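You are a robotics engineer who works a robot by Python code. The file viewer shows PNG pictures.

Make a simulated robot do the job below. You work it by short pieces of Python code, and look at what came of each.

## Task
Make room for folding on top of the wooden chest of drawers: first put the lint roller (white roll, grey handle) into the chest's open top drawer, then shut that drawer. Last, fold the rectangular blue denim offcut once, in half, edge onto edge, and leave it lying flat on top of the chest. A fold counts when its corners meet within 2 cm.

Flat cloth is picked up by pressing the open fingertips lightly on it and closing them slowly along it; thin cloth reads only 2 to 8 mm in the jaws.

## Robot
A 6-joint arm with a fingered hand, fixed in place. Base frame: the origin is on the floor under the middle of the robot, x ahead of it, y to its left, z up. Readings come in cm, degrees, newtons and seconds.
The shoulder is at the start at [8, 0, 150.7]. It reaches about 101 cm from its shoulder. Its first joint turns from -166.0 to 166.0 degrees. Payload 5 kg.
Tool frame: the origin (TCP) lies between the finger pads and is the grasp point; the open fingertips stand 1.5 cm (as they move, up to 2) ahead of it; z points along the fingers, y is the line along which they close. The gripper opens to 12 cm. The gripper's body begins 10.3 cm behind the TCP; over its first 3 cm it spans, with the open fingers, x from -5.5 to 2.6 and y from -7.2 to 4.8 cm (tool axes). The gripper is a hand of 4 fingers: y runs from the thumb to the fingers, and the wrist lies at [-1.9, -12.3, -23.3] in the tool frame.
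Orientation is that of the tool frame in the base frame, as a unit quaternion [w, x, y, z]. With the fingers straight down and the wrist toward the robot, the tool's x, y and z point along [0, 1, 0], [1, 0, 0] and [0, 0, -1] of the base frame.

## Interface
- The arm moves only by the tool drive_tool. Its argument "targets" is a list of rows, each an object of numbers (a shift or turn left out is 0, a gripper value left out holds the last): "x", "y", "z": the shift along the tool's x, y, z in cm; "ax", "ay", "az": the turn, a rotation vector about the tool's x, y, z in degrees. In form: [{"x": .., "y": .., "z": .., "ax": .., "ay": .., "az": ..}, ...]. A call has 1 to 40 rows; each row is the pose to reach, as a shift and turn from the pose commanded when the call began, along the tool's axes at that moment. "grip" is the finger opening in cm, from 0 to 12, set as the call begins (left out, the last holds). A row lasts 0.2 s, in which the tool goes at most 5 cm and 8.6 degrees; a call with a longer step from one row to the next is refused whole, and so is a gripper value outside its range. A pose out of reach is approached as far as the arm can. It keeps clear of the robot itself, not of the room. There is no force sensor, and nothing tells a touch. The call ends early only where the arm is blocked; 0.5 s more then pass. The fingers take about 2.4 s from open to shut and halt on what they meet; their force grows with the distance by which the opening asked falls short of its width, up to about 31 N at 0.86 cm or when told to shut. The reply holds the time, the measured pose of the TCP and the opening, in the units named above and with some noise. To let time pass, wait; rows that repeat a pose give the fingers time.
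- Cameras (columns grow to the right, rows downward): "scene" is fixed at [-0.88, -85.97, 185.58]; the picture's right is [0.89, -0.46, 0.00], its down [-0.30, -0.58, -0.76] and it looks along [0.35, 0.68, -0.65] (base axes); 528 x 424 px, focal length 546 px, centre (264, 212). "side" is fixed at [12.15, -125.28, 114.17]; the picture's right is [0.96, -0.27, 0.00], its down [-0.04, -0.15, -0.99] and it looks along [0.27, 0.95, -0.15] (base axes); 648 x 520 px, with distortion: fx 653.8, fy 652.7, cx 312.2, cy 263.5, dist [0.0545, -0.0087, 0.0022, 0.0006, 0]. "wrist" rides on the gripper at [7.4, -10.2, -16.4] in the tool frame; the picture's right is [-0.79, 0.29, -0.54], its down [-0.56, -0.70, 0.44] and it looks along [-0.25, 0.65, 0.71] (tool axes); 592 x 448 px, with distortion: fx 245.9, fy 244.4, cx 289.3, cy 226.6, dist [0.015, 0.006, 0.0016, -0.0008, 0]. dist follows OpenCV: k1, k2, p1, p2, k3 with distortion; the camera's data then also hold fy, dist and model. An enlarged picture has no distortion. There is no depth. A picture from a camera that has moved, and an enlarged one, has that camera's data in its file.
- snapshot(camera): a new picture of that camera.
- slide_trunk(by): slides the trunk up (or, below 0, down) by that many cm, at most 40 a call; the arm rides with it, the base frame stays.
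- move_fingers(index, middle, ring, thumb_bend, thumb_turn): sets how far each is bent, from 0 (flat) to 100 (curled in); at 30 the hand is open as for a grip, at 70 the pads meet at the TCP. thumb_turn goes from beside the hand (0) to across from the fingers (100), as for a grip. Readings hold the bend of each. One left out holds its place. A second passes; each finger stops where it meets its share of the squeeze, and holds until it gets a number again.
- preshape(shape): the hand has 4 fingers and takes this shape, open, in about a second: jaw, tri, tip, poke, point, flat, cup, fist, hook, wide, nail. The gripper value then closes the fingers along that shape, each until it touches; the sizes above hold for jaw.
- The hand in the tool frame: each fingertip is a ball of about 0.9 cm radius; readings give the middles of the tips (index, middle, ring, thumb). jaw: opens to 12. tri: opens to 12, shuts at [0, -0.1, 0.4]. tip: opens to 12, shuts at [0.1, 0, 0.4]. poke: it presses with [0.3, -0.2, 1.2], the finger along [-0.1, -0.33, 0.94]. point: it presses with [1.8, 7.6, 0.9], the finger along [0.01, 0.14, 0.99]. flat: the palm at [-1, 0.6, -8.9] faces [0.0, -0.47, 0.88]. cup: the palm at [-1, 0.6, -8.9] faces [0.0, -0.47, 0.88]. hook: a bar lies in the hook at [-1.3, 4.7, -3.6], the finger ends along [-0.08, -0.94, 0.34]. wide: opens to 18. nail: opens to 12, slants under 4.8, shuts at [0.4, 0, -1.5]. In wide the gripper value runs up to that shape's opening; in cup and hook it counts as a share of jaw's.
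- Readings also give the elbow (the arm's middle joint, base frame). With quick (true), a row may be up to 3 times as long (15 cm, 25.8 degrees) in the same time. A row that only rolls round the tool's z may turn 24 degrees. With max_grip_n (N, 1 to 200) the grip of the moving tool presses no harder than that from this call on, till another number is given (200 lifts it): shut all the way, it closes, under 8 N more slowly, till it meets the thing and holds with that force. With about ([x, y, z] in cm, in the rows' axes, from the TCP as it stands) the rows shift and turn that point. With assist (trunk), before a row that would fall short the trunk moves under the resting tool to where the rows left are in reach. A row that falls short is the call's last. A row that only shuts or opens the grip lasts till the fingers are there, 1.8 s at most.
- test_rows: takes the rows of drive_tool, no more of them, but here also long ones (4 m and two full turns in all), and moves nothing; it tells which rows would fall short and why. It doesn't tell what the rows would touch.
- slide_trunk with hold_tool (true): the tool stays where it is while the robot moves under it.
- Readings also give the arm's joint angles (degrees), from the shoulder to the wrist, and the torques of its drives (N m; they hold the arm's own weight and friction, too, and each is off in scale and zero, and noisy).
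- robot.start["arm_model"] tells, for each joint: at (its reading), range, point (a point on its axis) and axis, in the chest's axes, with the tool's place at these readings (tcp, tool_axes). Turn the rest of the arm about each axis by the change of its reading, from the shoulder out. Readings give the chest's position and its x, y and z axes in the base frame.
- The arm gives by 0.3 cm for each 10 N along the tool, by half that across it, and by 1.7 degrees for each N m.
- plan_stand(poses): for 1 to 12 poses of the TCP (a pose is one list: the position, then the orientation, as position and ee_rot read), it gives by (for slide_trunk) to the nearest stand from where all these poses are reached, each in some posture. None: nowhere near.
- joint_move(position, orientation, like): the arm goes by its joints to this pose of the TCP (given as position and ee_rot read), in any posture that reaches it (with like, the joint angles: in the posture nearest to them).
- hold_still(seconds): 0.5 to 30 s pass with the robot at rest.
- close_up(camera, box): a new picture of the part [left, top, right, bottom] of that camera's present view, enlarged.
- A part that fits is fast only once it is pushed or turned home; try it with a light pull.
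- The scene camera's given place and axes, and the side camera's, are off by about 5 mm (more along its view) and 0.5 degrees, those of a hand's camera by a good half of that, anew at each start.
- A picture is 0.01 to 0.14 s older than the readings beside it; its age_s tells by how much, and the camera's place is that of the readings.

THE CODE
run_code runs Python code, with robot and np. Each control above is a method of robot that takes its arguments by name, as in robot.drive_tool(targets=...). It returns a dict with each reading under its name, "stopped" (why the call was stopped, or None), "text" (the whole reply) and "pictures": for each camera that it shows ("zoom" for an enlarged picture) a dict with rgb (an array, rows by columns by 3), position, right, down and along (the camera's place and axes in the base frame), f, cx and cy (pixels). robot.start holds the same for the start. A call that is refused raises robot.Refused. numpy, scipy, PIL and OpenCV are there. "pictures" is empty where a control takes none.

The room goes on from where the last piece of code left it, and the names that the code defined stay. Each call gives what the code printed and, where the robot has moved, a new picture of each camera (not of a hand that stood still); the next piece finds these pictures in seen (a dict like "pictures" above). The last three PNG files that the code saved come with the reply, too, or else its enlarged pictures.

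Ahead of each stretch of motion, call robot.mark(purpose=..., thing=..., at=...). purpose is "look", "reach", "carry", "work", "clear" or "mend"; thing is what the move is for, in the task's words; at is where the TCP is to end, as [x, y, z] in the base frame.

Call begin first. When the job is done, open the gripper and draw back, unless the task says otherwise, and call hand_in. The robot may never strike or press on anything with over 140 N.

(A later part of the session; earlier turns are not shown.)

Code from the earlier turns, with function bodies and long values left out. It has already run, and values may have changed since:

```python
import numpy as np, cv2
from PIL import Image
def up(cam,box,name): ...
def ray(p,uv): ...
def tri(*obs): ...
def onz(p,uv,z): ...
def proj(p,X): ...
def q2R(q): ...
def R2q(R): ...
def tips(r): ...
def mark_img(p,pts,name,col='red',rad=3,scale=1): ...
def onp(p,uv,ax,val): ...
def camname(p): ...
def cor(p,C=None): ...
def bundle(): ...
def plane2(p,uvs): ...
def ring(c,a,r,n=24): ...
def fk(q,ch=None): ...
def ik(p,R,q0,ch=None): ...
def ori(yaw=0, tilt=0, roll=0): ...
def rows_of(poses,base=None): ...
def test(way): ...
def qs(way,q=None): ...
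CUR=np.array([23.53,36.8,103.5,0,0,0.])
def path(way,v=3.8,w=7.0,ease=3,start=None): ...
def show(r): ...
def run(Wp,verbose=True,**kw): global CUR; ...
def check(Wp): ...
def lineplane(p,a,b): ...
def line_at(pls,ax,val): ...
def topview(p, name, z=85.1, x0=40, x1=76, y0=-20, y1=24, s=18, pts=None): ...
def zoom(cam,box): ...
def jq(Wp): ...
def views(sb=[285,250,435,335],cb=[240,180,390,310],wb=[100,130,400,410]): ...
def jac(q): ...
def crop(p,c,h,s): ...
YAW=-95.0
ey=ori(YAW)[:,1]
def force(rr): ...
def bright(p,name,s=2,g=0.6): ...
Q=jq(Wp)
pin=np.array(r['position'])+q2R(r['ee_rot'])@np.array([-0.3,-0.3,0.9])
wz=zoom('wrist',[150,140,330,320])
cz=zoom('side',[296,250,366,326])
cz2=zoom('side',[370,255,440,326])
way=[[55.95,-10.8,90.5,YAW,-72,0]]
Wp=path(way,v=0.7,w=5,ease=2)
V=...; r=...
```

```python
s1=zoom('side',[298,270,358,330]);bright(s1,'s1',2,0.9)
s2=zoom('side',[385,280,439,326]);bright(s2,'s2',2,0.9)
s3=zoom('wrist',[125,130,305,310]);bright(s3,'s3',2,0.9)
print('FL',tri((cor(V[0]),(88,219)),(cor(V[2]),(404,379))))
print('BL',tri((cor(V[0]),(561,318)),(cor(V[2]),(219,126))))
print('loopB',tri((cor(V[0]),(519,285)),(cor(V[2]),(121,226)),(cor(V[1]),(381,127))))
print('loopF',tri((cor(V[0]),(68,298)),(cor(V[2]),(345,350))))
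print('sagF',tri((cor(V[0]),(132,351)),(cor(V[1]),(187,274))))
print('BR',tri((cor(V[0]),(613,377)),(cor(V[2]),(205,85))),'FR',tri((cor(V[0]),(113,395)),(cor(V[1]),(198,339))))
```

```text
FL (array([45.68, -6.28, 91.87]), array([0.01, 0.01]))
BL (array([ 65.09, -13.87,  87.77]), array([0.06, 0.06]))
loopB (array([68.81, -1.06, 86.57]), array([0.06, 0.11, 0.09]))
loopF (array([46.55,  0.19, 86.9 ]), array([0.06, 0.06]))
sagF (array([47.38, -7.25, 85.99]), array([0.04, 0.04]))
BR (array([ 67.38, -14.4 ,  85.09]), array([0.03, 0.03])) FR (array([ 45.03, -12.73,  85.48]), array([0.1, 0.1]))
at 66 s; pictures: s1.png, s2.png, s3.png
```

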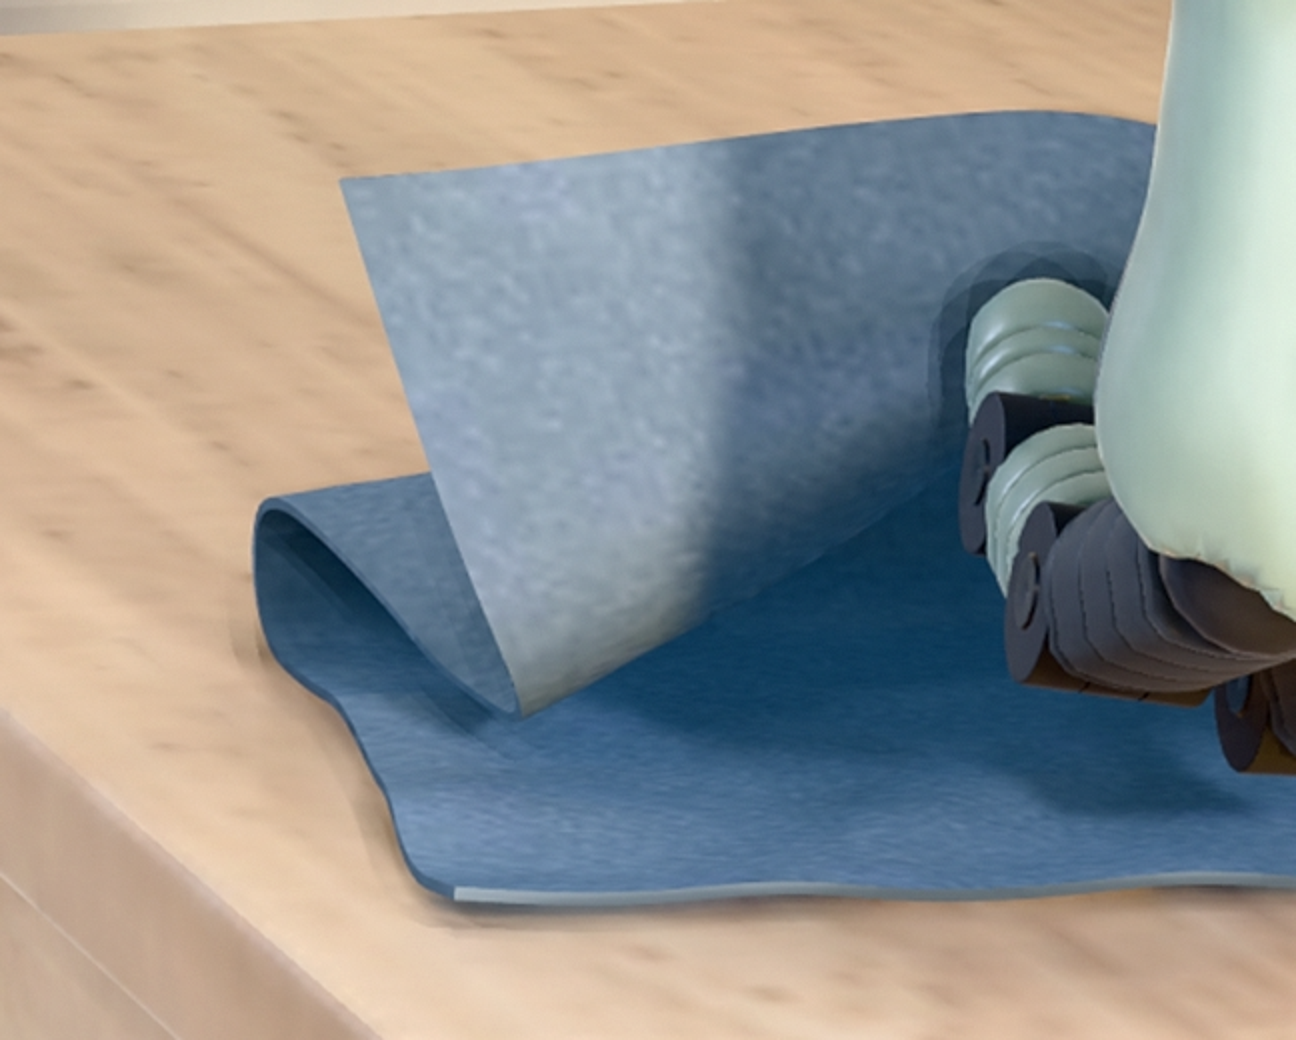

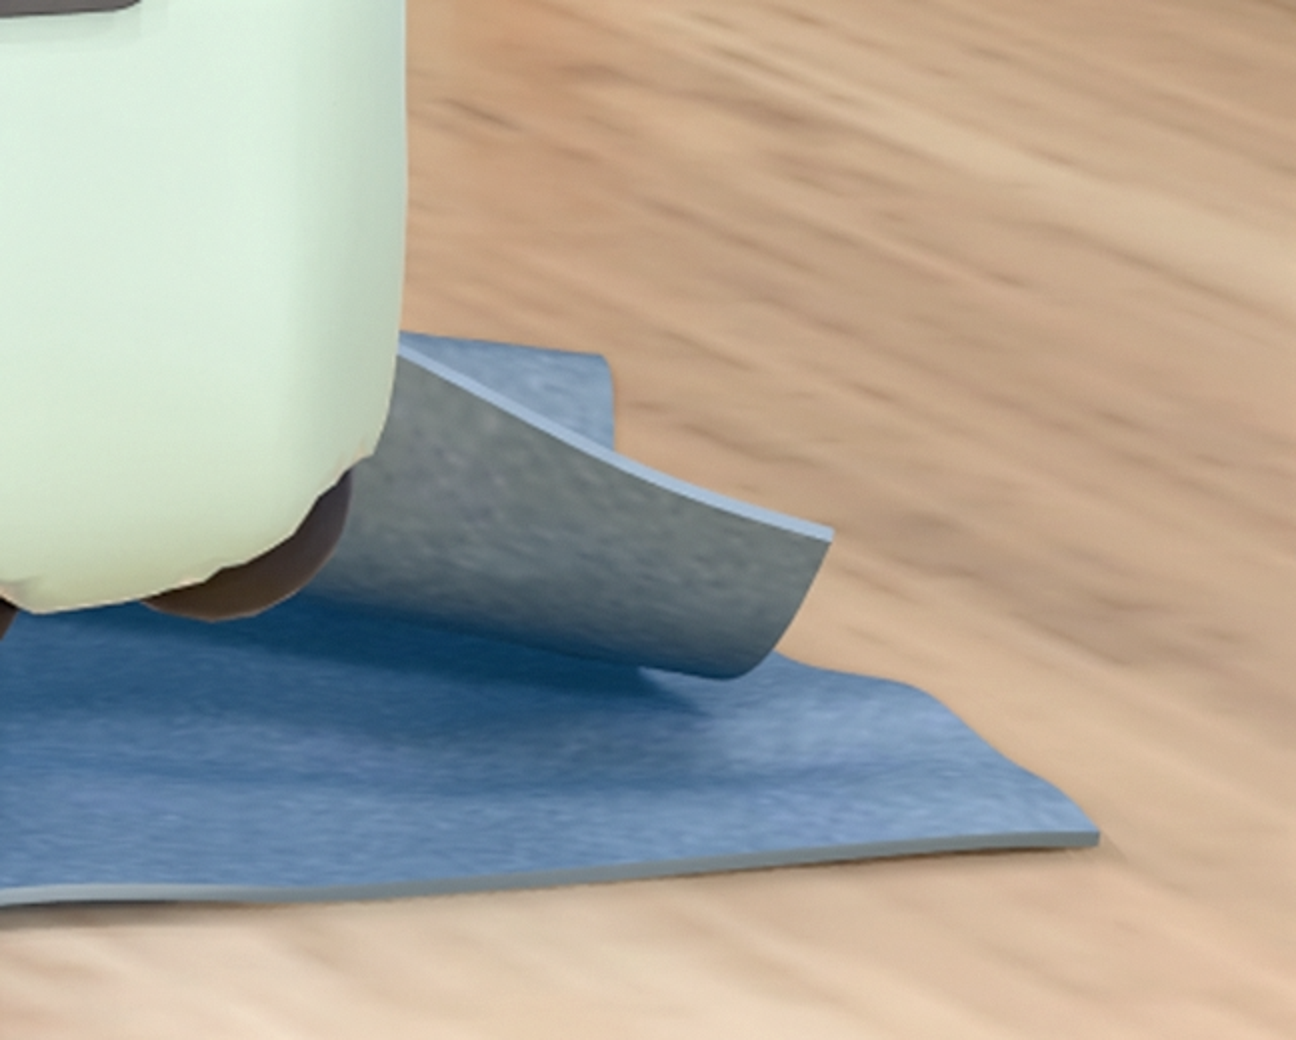

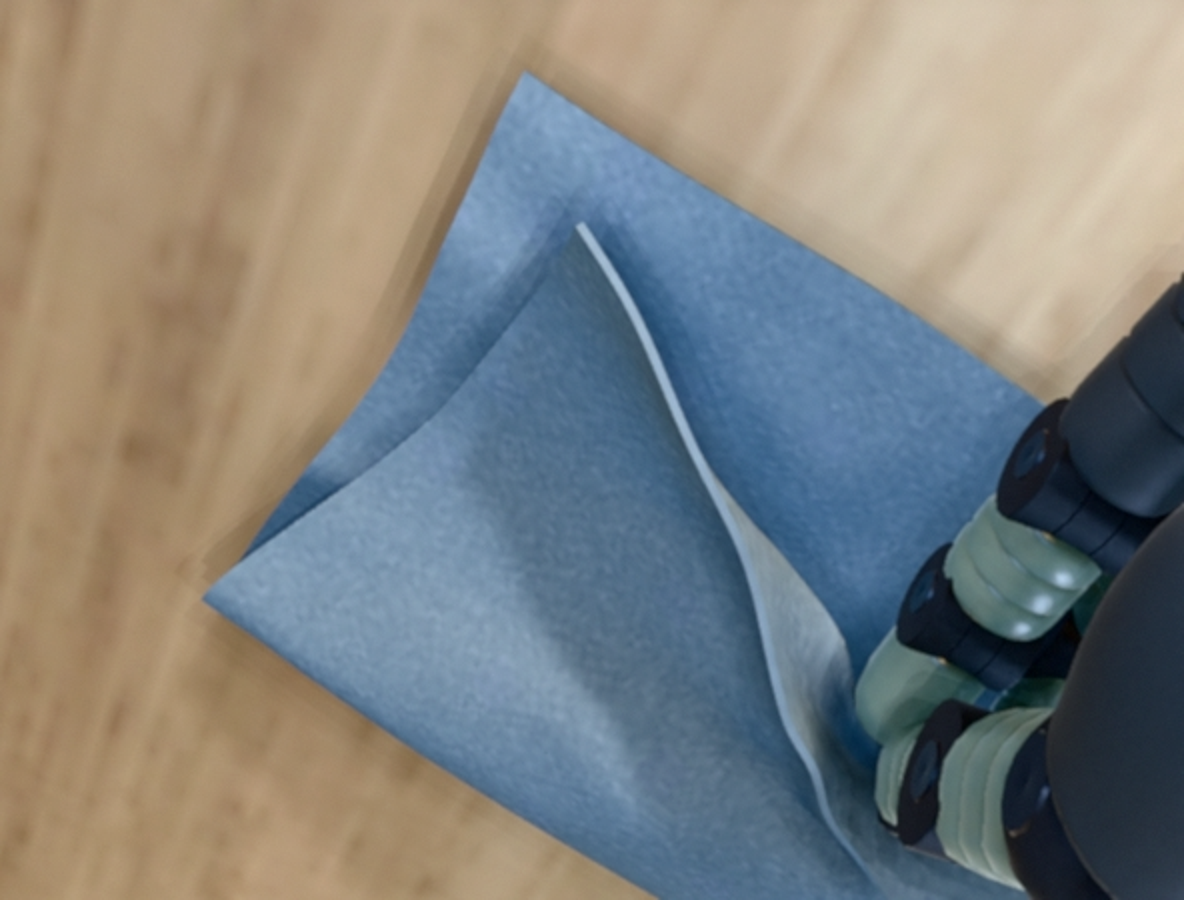

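```python
e=CUR.copy();e[:3]-=ey*0.45;e[2]=90.75
robot.mark(purpose='work',thing='blue denim offcut',at=[float(x) for x in e[:3]])
r=run(np.linspace(CUR,e,3)[1:],verbose=False)
robot.mark(purpose='clear',thing='blue denim offcut',at=[55.3,-19,93])
r=run([e]*5,grip=2.2)
V=views(sb=[290,240,440,340],cb=[240,200,400,320],wb=[90,80,450,420])
```

```text
clock 68.2
stopped None
position [56.0, -10.34, 90.78]
ee_rot [-0.585, 0.809, -0.035, 0.027]
width 2.27
bend [63.0, 63.0, 63.0, 62.0, 100.0]
fingertips [[0.78, 2.08, 0.46], [-1.46, 1.94, 0.47], [-3.64, 2.02, 0.03], [0.09, -2.17, 0.33]]
joint angles [32.6, 21.9, 0.0, 66.8, 31.4, -104.1, 66.0]
joint torques [0.47, 18.27, 0.47, 9.61, 1.11, -0.17, 0.04]
chest position [0.06, -0.02, 150.84]
cmd [ 55.99 -10.35  90.75 -95.   -72.     0.  ] err [0.01 0.01 0.03] [-0.26 -0.13 -0.07]
at 68 s; pictures: scene, wrist, side, v1.png, v2.png, v3.png
```

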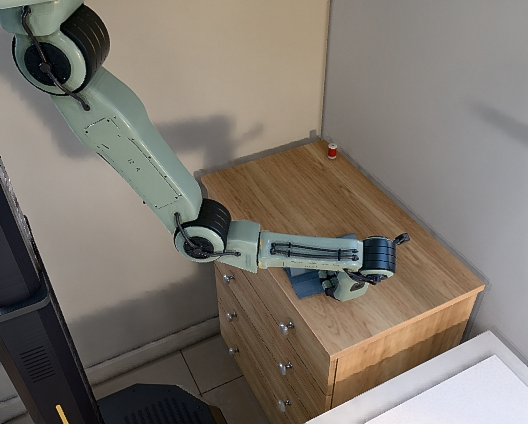

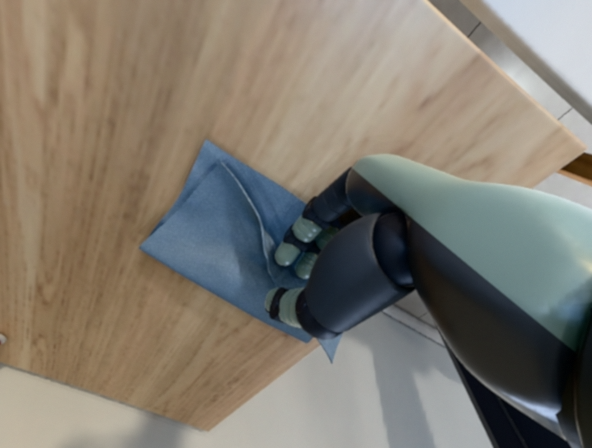

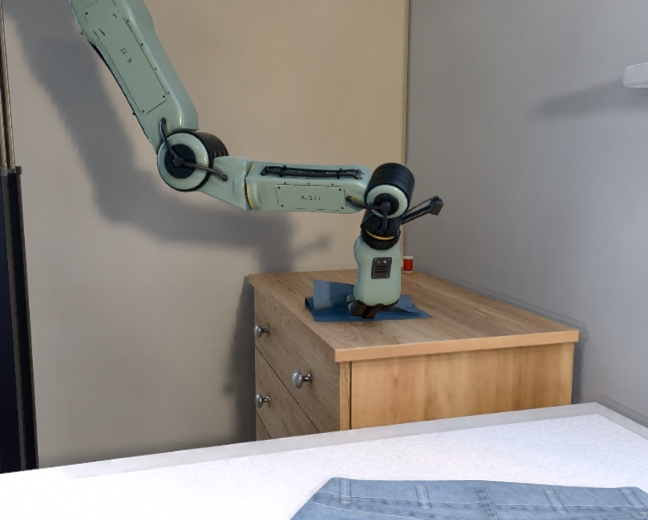

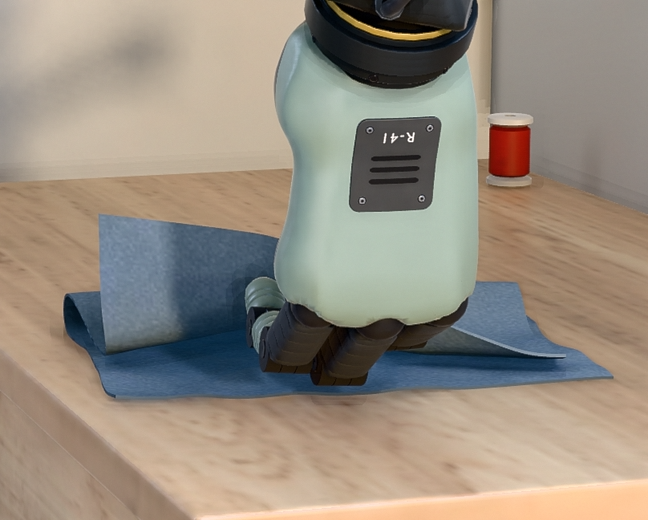

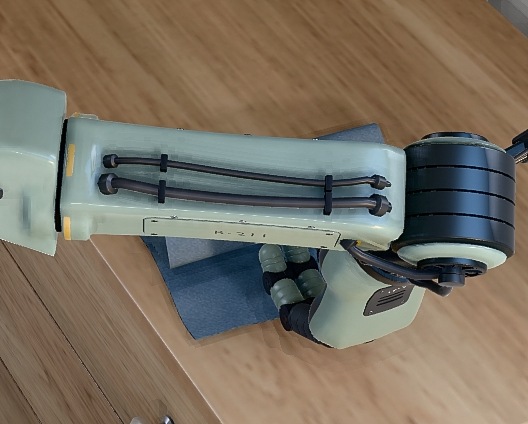

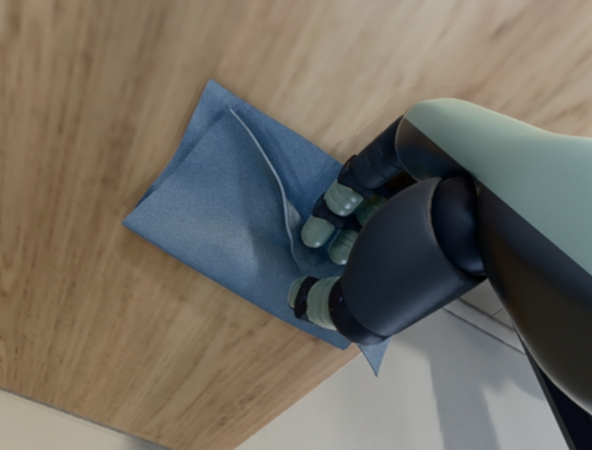

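```python
print('FL',tri((cor(V[0]),(100,215)),(cor(V[2]),(377,376))))
print('BL',tri((cor(V[0]),(565,356)),(cor(V[2]),(230,110))))
way=[[55.6,-14.5,91.0,YAW,-72,0],[55.3,-18.5,93,YAW,-68,0]]
Wp=path(way,v=1.3,ease=2)
if check(Wp):
    robot.mark(purpose='clear',thing='blue denim offcut',at=[55.3,-18.5,93])
    r=run(Wp)
    V=views(sb=[290,240,440,340],cb=[240,200,400,320],wb=[90,120,450,440])
```

```text
FL (array([46.74, -4.4 , 91.71]), array([0.04, 0.04]))
BL (array([ 65.22, -13.83,  86.06]), array([0.05, 0.05]))
every row is in reach
clock 70.2
stopped None
position [55.2, -18.7, 92.88]
ee_rot [-0.56, 0.827, -0.036, 0.024]
width 2.27
bend [63.0, 63.0, 63.0, 62.0, 100.0]
fingertips [[0.78, 2.08, 0.46], [-1.46, 1.94, 0.47], [-3.64, 2.02, 0.03], [0.09, -2.17, 0.33]]
joint angles [39.0, 27.5, 0.0, 63.4, 26.7, -107.6, 60.5]
joint torques [0.7, 20.96, 0.9, 9.64, 1.03, -0.32, 0.04]
chest position [0.05, -0.03, 150.84]
cmd [ 55.3 -18.5  93.  -95.  -68.    0. ] err [-0.1  -0.2  -0.12] [0.21 0.02 0.04]
at 70 s; pictures: scene, wrist, side, v1.png, v2.png, v3.png
```

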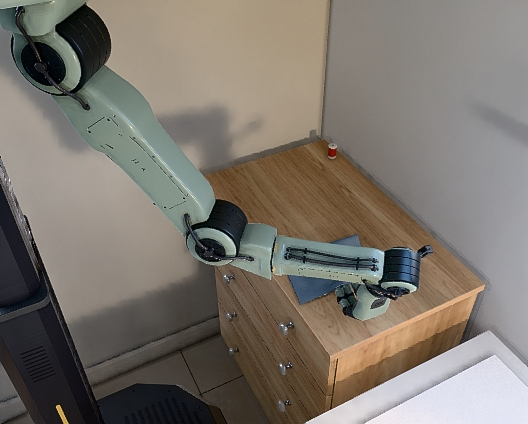

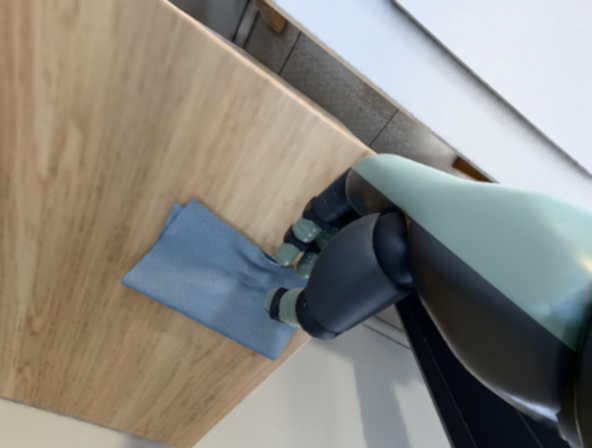

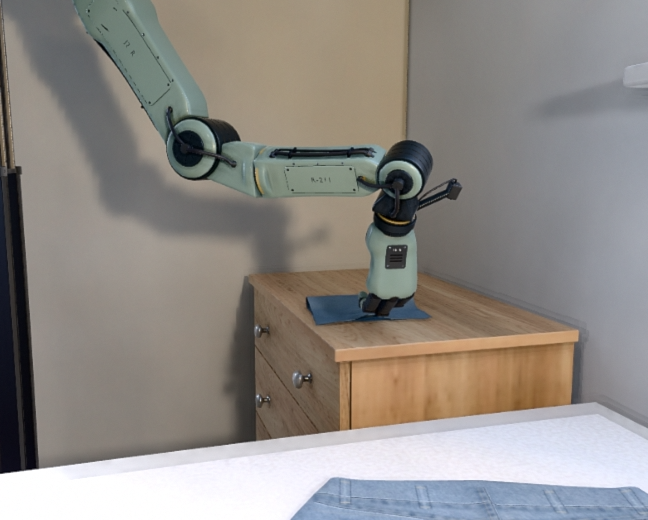

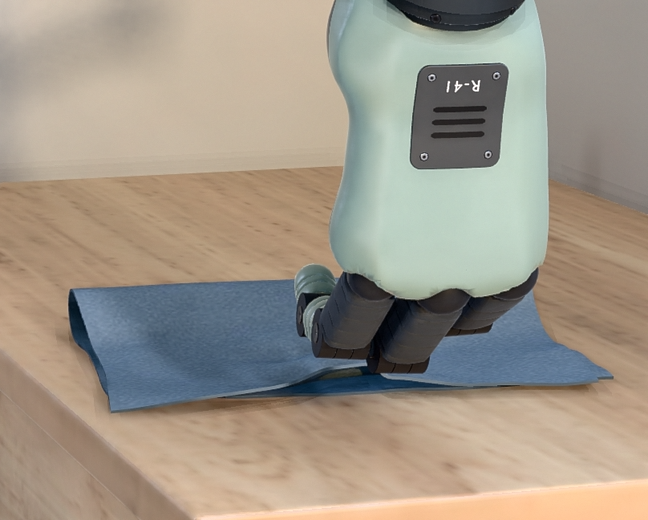

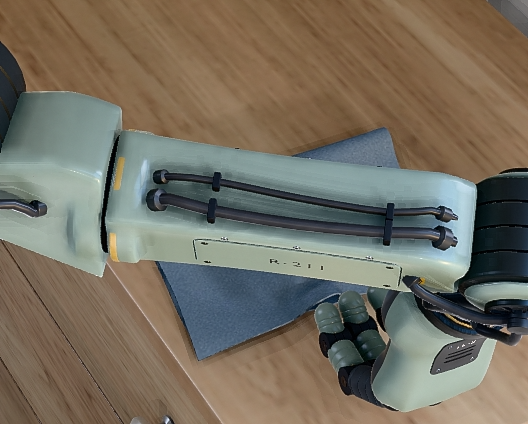

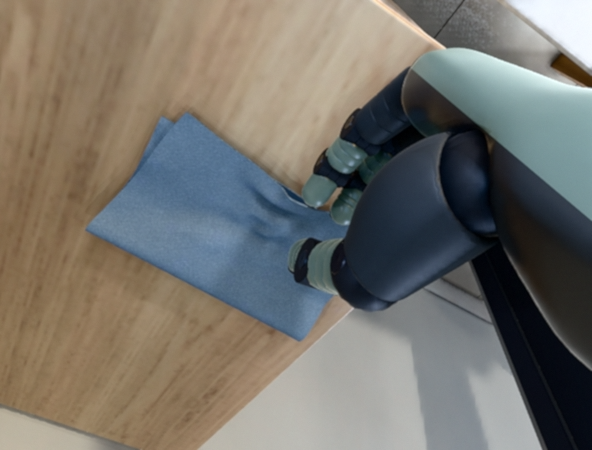

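```python
s1=zoom('side',[300,290,345,332]);bright(s1,'s1',2,0.9)
s2=zoom('scene',[280,272,328,312]);bright(s2,'s2',2,0.9)
s3=zoom('wrist',[150,180,230,245]);bright(s3,'s3',2,0.9)
print('BL',tri((cor(V[0]),(599,381)),(cor(V[2]),(187,112))),onz(cor(V[2]),(187,112),85.2))
print('BR',tri((cor(V[0]),(613,377)),(cor(V[2]),(162,117))),onz(cor(V[2]),(162,117),85.05))
print('FL',tri((cor(V[0]),(110,412)),(cor(V[1]),(199,360))))
print('loopB',tri((cor(V[1]),(386,128)),(cor(V[2]),(86,229))),'loopF',tri((cor(V[0]),(70,290)),(cor(V[2]),(301,341))))
```

```text
BL (array([ 65.87, -15.87,  85.37]), array([0.06, 0.06])) [ 65.85 -15.73  85.2 ]
BR (array([ 67.38, -14.19,  85.05]), array([0.05, 0.05])) [ 67.34 -14.16  85.05]
FL (array([ 44.38, -14.2 ,  85.11]), array([0., 0.]))
loopB (array([68.77, -1.84, 87.19]), array([0.01, 0.01])) loopF (array([46.45, -0.3 , 87.48]), array([0.05, 0.05]))
at 70 s; pictures: s1.png, s2.png, s3.png
```

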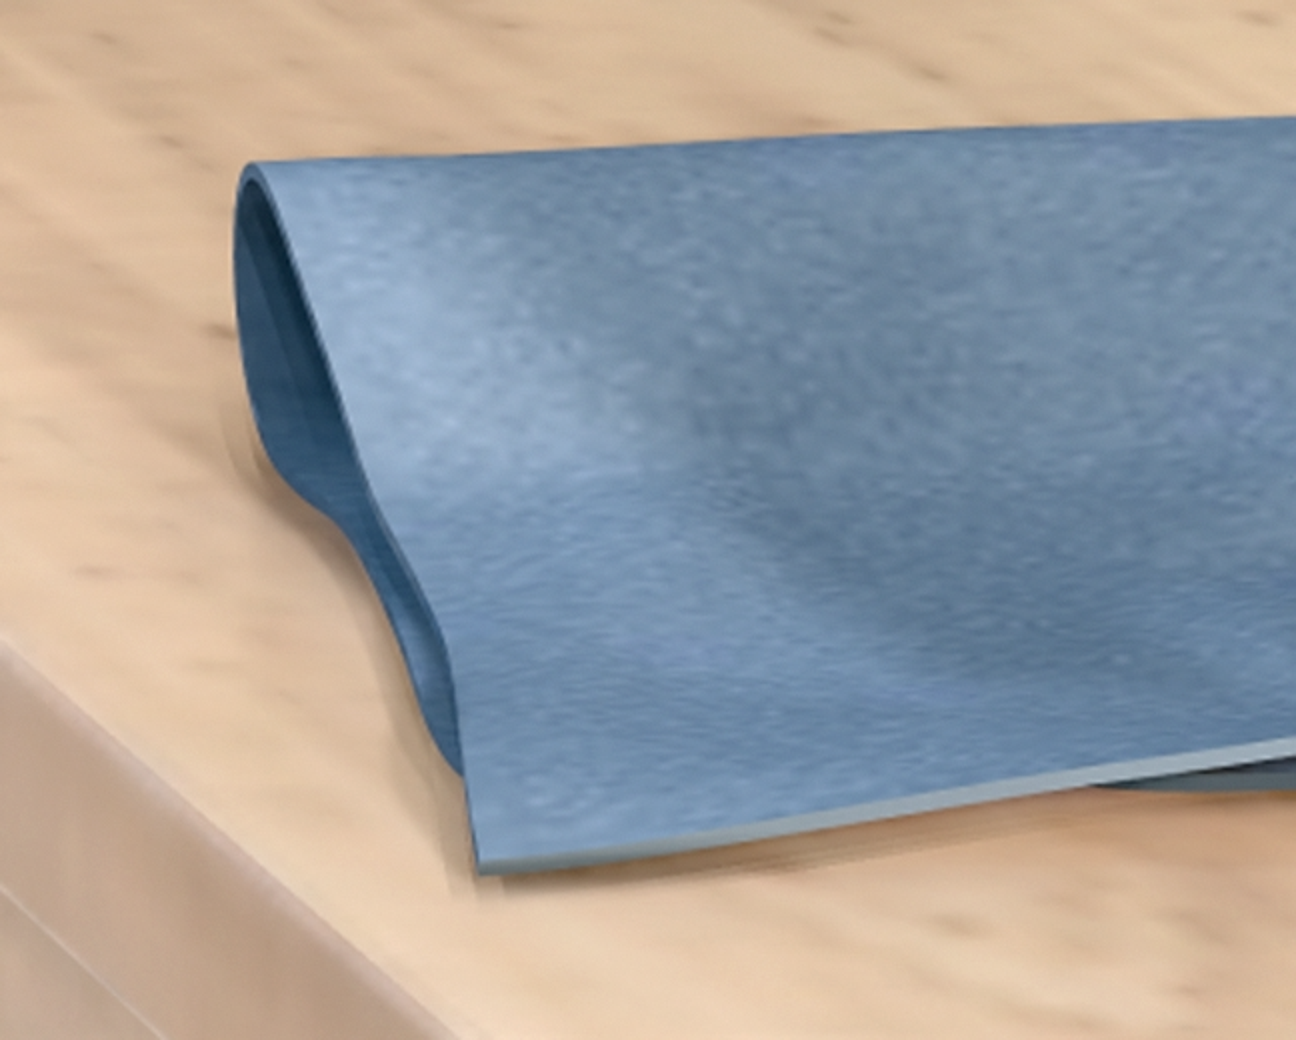

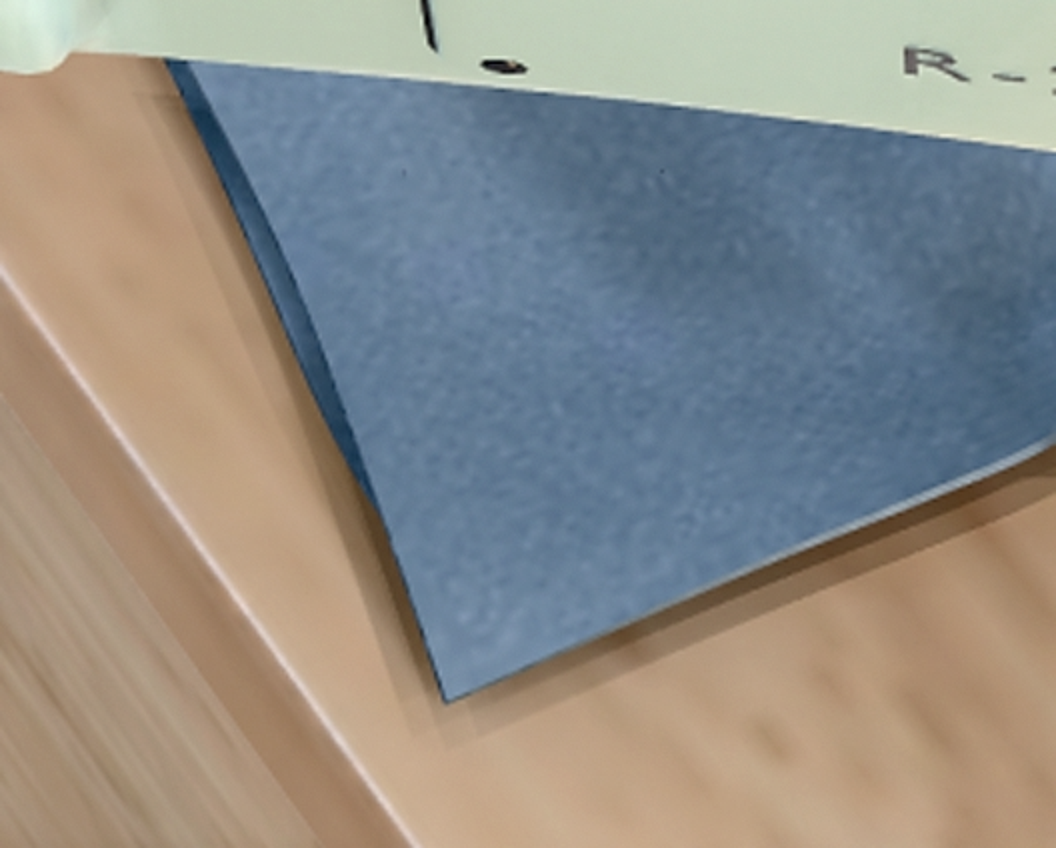

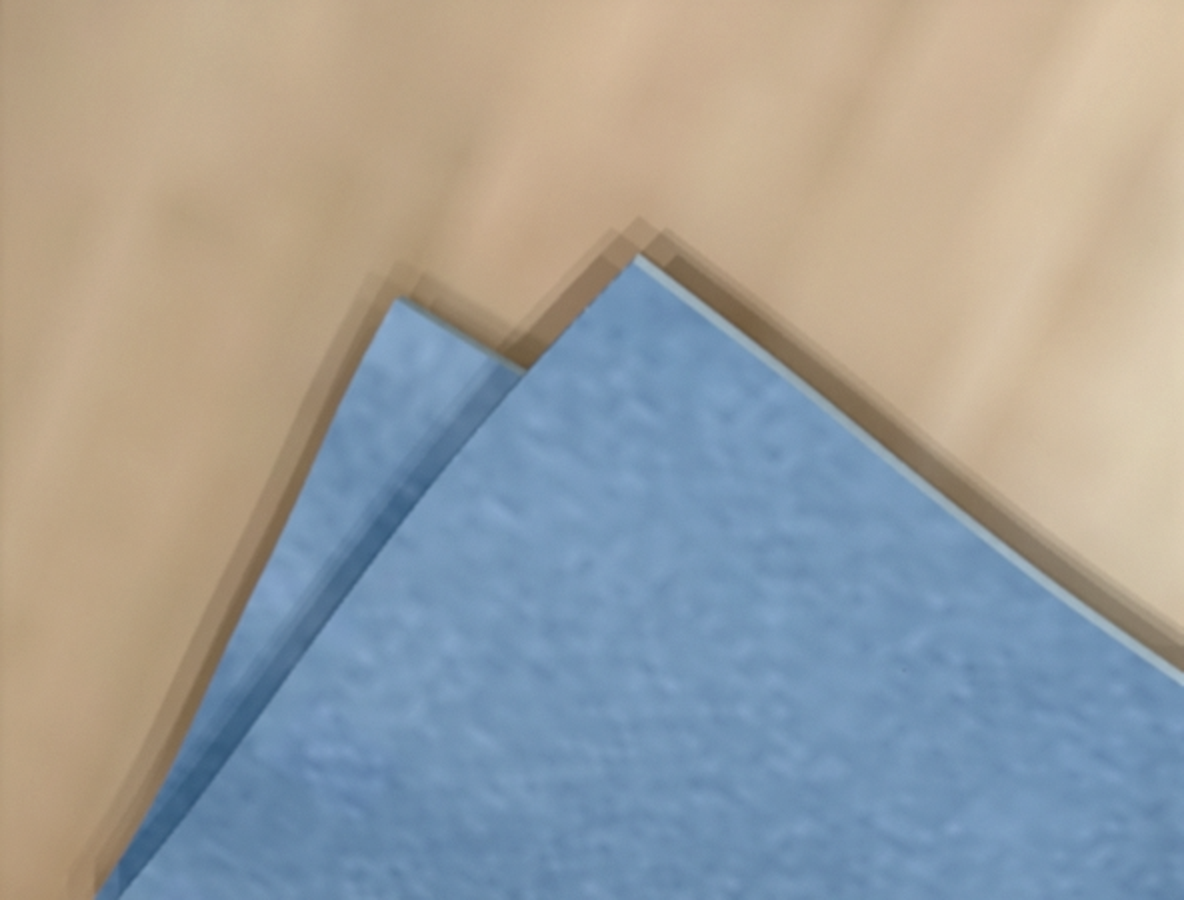

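```python
def tcp_for(tip_xyz,yaw,tilt,roll,tool_pt):
    return np.array(tip_xyz,float)-ori(yaw,tilt,roll)@np.array(tool_pt,float)
MID=[-1.4,5.4,0.45]
h=tcp_for([59.6,-3.4,89.6],YAW,-8,5,MID);print(h)
way=[[56.5,-14,95,YAW,-54,1],[59.5,-4,94,YAW,-24,3.5],[h[0],h[1],h[2],YAW,-8,5]]
Wp=path(way,v=2.6,w=6.5,ease=3);print(len(Wp));Q=jq(Wp)
if check(Wp):
    robot.mark(purpose='mend',thing='blue denim offcut',at=[float(x) for x in h])
    r=run(Wp,grip=9,max_grip_n=200)
    print(tips(r))
    V=views(sb=[290,250,440,340],cb=[265,215,395,315],wb=[90,80,450,420])
```

```text
[61.4094377   1.72989428 90.91629022]
12
[ -12.   16.    0.   67.  -30. -110.   62.] [  38.   26.    0.   94.   25. -103.  103.] [6. 3. 0. 8. 7. 1. 5.]
every row is in reach
clock 73.0
stopped None
position [61.43, 1.83, 90.78]
ee_rot [-0.068, 0.996, -0.046, 0.046]
width 8.85
bend [40.0, 40.0, 40.0, 41.0, 99.0]
fingertips [[0.8, 5.47, 0.47], [-1.51, 5.39, 0.54], [-3.6, 5.4, 0.0], [-0.03, -5.59, 0.32]]
joint angles [-12.5, 19.5, 0.0, 79.9, -29.9, -102.7, 103.7]
joint torques [0.85, 17.23, 0.88, 10.07, -1.04, 0.26, 0.16]
chest position [0.07, 0.02, 150.84]
cmd [ 61.41   1.73  90.92 -95.    -8.     5.  ] err [ 0.02  0.1  -0.14] [0.03 0.06 0.07]
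[[61.80260213 -3.58294927 89.62114372]
 [59.52580726 -3.26892478 89.36620507]
 [57.39981512 -3.14518164 89.71925617]
 [61.90838661  7.38960163 91.2419264 ]]
at 73 s; pictures: scene, wrist, side, v1.png, v2.png, v3.png
```

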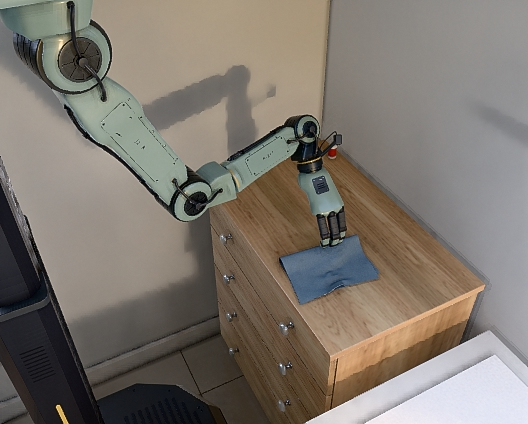

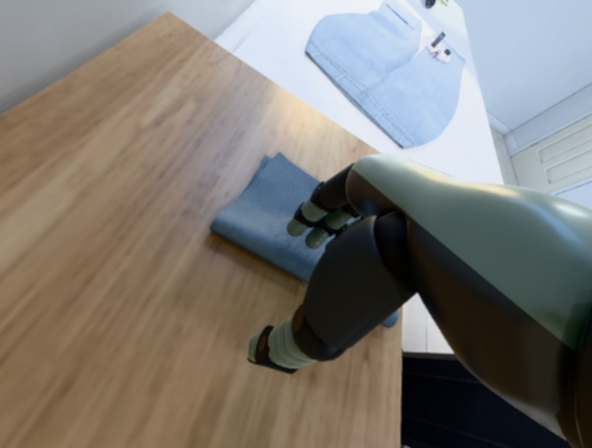

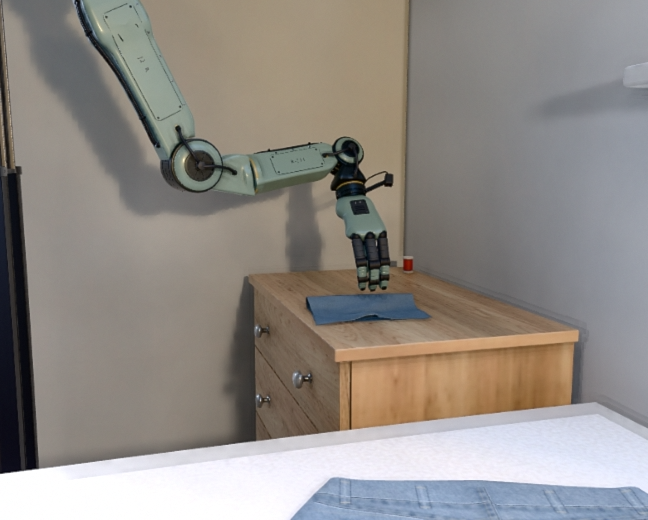

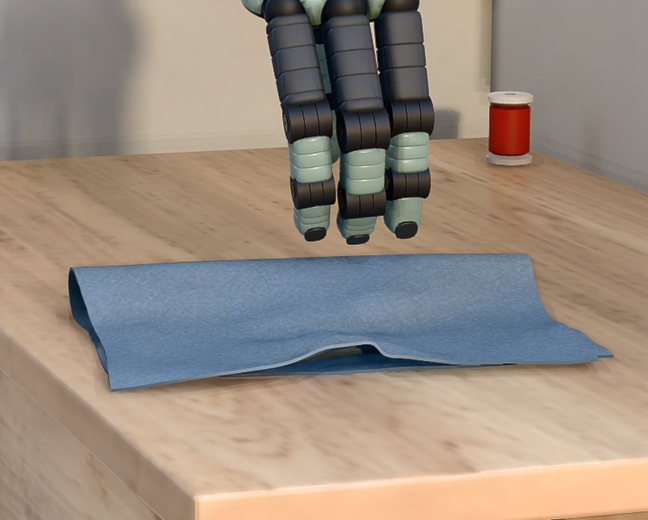

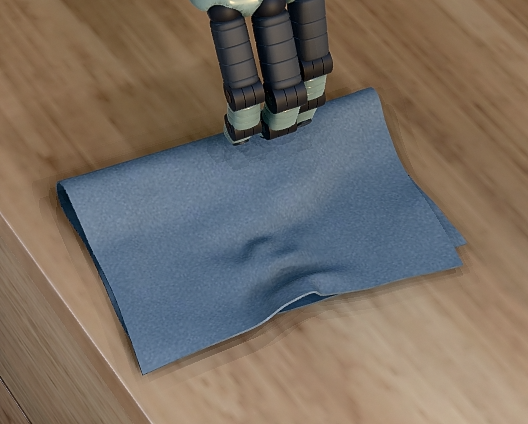

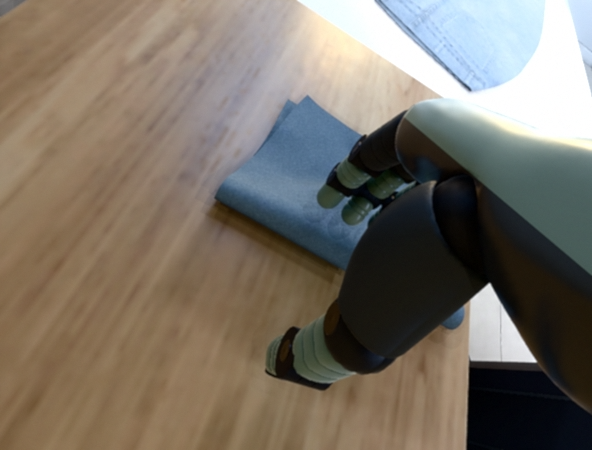

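```python
def tang(p,a,b,x):
    n,c=lineplane(p,a,b)
    return n[1:],c-n[0]*x
L=[tang(V[0],(90,267),(520,253),59.6),tang(V[1],(66,179),(368,88),59.6),tang(V[2],(218,201),(345,269),59.6)]
for n,c in L:
    k=np.linalg.norm(n);print((n/k).round(3),round(c/k,2),[ (y,round((c-n[0]*y)/n[1],2)) for y in(-4,-3,-2,-1,0,1)])
print('BL',tri((cor(V[0]),(598,359)),(cor(V[1]),(461,265)),(cor(V[2]),(308,95))))
print('BR',tri((cor(V[0]),(613,355)),(cor(V[1]),(466,243)),(cor(V[2]),(289,99))))
print('FL',tri((cor(V[0]),(111,389)),(cor(V[1]),(143,374))))
print('lip',tri((cor(V[0]),(372,345)),(cor(V[1]),(313,292))))
topview(V[1],'t0',z=85.3,x0=41,x1=73,y0=-20,y1=6,s=26,pts=[[45.03,-12.7],[67.35,-14.2]])
```

```text
[-0.202 -0.979] -85.26 [(-4, np.float64(87.89)), (-3, np.float64(87.68)), (-2, np.float64(87.47)), (-1, np.float64(87.27)), (0, np.float64(87.06)), (1, np.float64(86.86))]
[-0.738 -0.675] -58.16 [(-4, np.float64(90.56)), (-3, np.float64(89.47)), (-2, np.float64(88.38)), (-1, np.float64(87.28)), (0, np.float64(86.19)), (1, np.float64(85.1))]
[ 0.913 -0.408] -35.57 [(-4, np.float64(78.29)), (-3, np.float64(80.53)), (-2, np.float64(82.77)), (-1, np.float64(85.01)), (0, np.float64(87.25)), (1, np.float64(89.49))]
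BL (array([ 65.76, -15.97,  85.39]), array([0.09, 0.07, 0.02]))
BR (array([ 67.26, -14.43,  85.12]), array([0.06, 0.03, 0.04]))
FL (array([ 44.37, -14.24,  85.18]), array([0.04, 0.04]))
lip (array([ 56.01, -14.28,  86.29]), array([0.03, 0.03]))
at 73 s; pictures: t0.png
```

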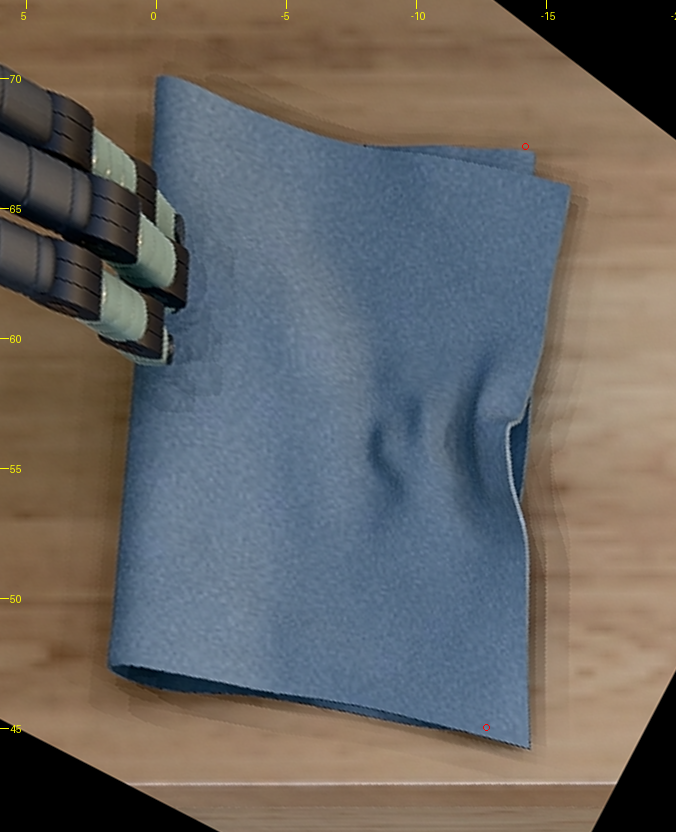

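```python
a=CUR.copy();a[2]-=2.3;a[1]-=0.1
b=a.copy();b[0]+=0.45;b[1]+=1.3
Wp=np.vstack([path([a],v=0.7,ease=1),np.linspace(a,b,6)[1:]])
robot.mark(purpose='mend',thing='blue denim offcut',at=[float(x) for x in b[:3]])
r=run(Wp);print(tips(r),force(r))
V=views(sb=[290,250,440,340],cb=[265,215,395,315],wb=[170,110,370,310])
topview(V[1],'t0',z=85.3,x0=41,x1=73,y0=-20,y1=6,s=26,pts=[[45.03,-12.7],[67.26,-14.43],[65.76,-15.97],[44.37,-14.24]])
```

```text
clock 75.0
stopped None
position [61.86, 2.9, 88.84]
ee_rot [-0.068, 0.995, -0.046, 0.047]
width 8.85
bend [40.0, 40.0, 40.0, 41.0, 99.0]
fingertips [[0.8, 5.47, 0.47], [-1.51, 5.39, 0.54], [-3.6, 5.4, 0.0], [-0.03, -5.59, 0.32]]
joint angles [-13.4, 20.4, 0.0, 74.9, -29.3, -99.6, 106.5]
joint torques [0.07, 18.44, 0.47, 9.8, -1.05, 0.08, 0.21]
chest position [0.06, 0.0, 150.84]
cmd [ 61.86   2.93  88.62 -95.    -8.     5.  ] err [ 0.   -0.03  0.22] [ 0.03 -0.06  0.05]
[[62.23378256 -2.51298338 87.68168333]
 [59.95759561 -2.19842849 87.42201393]
 [57.83090054 -2.07421595 87.77063884]
 [62.33869026  8.45947216 89.30316839]] [-1.4 -0.4  1. ]
at 75 s; pictures: scene, wrist, side, v2.png, v3.png, t0.png
```

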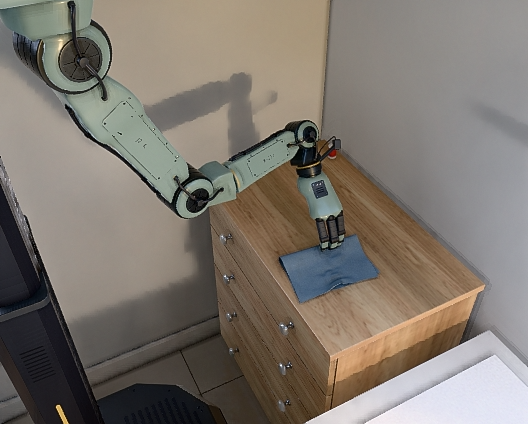

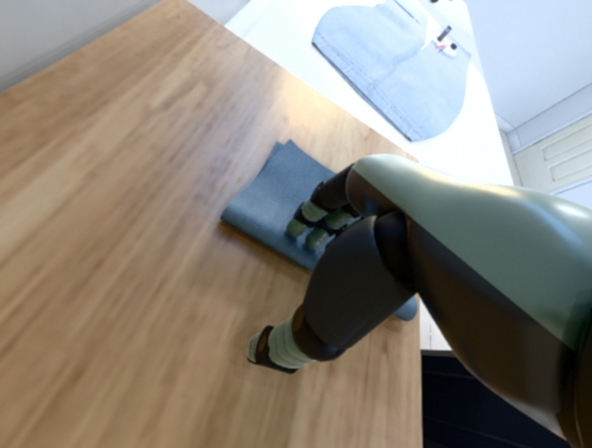

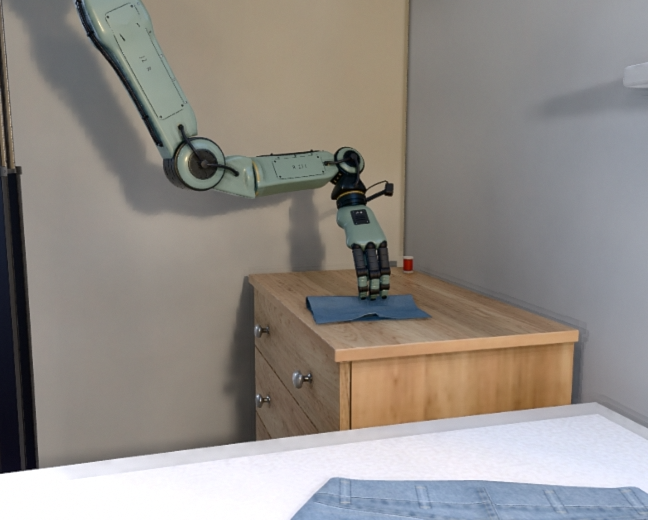

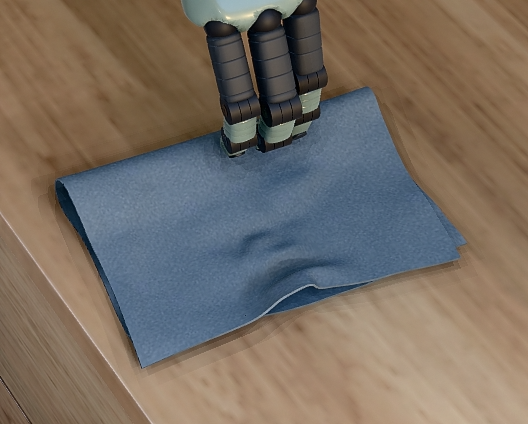

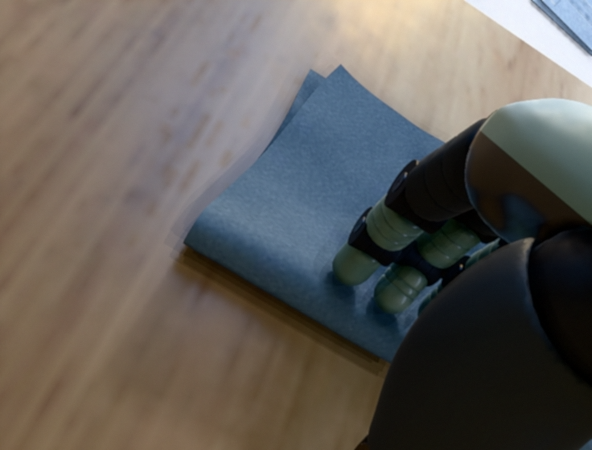

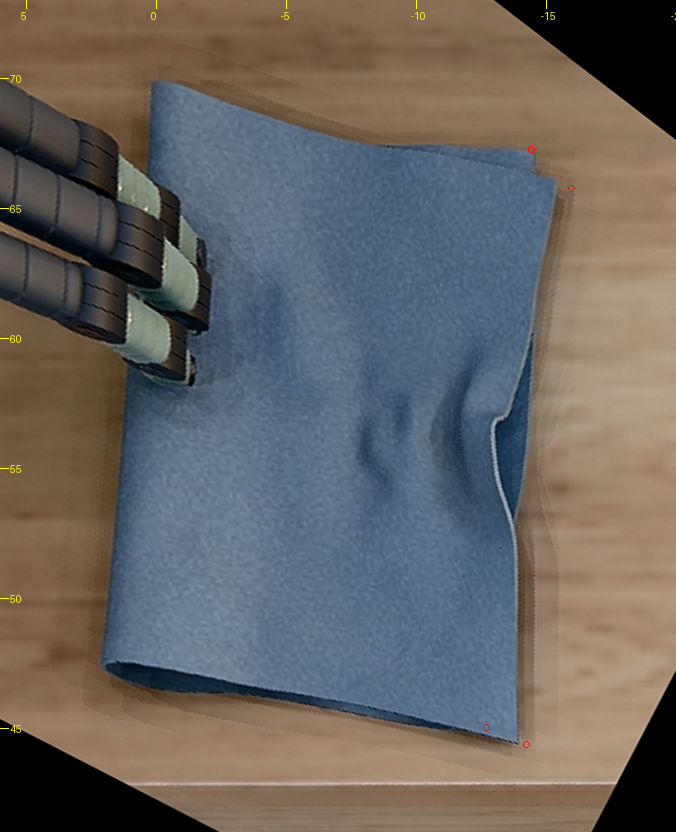

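```python
a=CUR.copy();a[2]-=0.35;a[1]+=0.1
b=a.copy();b[0]+=0.35;b[1]+=0.85;b[2]-=0.1
Wp=np.vstack([[a],np.linspace(a,b,5)[1:]])
robot.mark(purpose='mend',thing='blue denim offcut',at=[float(x) for x in b[:3]])
r=run(Wp);print(tips(r),force(r))
V=views(sb=[290,250,440,340],cb=[265,215,395,315],wb=[170,110,370,310])
topview(V[1],'t0',z=85.3,x0=41,x1=73,y0=-20,y1=6,s=26,pts=[[45.03,-12.7],[67.26,-14.43],[65.76,-15.97],[44.37,-14.24]])
Image.fromarray(V[0]['rgb']).save('v1.png')
```

```text
clock 76.5
stopped None
position [62.38, 3.97, 88.21]
ee_rot [-0.068, 0.995, -0.046, 0.047]
width 8.85
bend [40.0, 40.0, 40.0, 41.0, 99.0]
fingertips [[0.8, 5.47, 0.47], [-1.51, 5.39, 0.54], [-3.6, 5.4, 0.0], [-0.03, -5.59, 0.32]]
joint angles [-14.5, 21.6, 0.0, 72.1, -29.1, -98.8, 108.3]
joint torques [0.56, 18.25, 0.56, 9.56, -1.02, 0.04, 0.1]
chest position [0.06, 0.01, 150.84]
cmd [ 62.21   3.88  88.17 -95.    -8.     5.  ] err [0.17 0.09 0.04] [ 0.03 -0.06  0.05]
[[62.75378256 -1.44298338 87.05168333]
 [60.47759561 -1.12842849 86.79201393]
 [58.35090054 -1.00421595 87.14063884]
 [62.85869026  9.52947216 88.67316839]] [-1.1 -0.3  1.6]
at 77 s; pictures: scene, wrist, side, v3.png, t0.png, v1.png
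```

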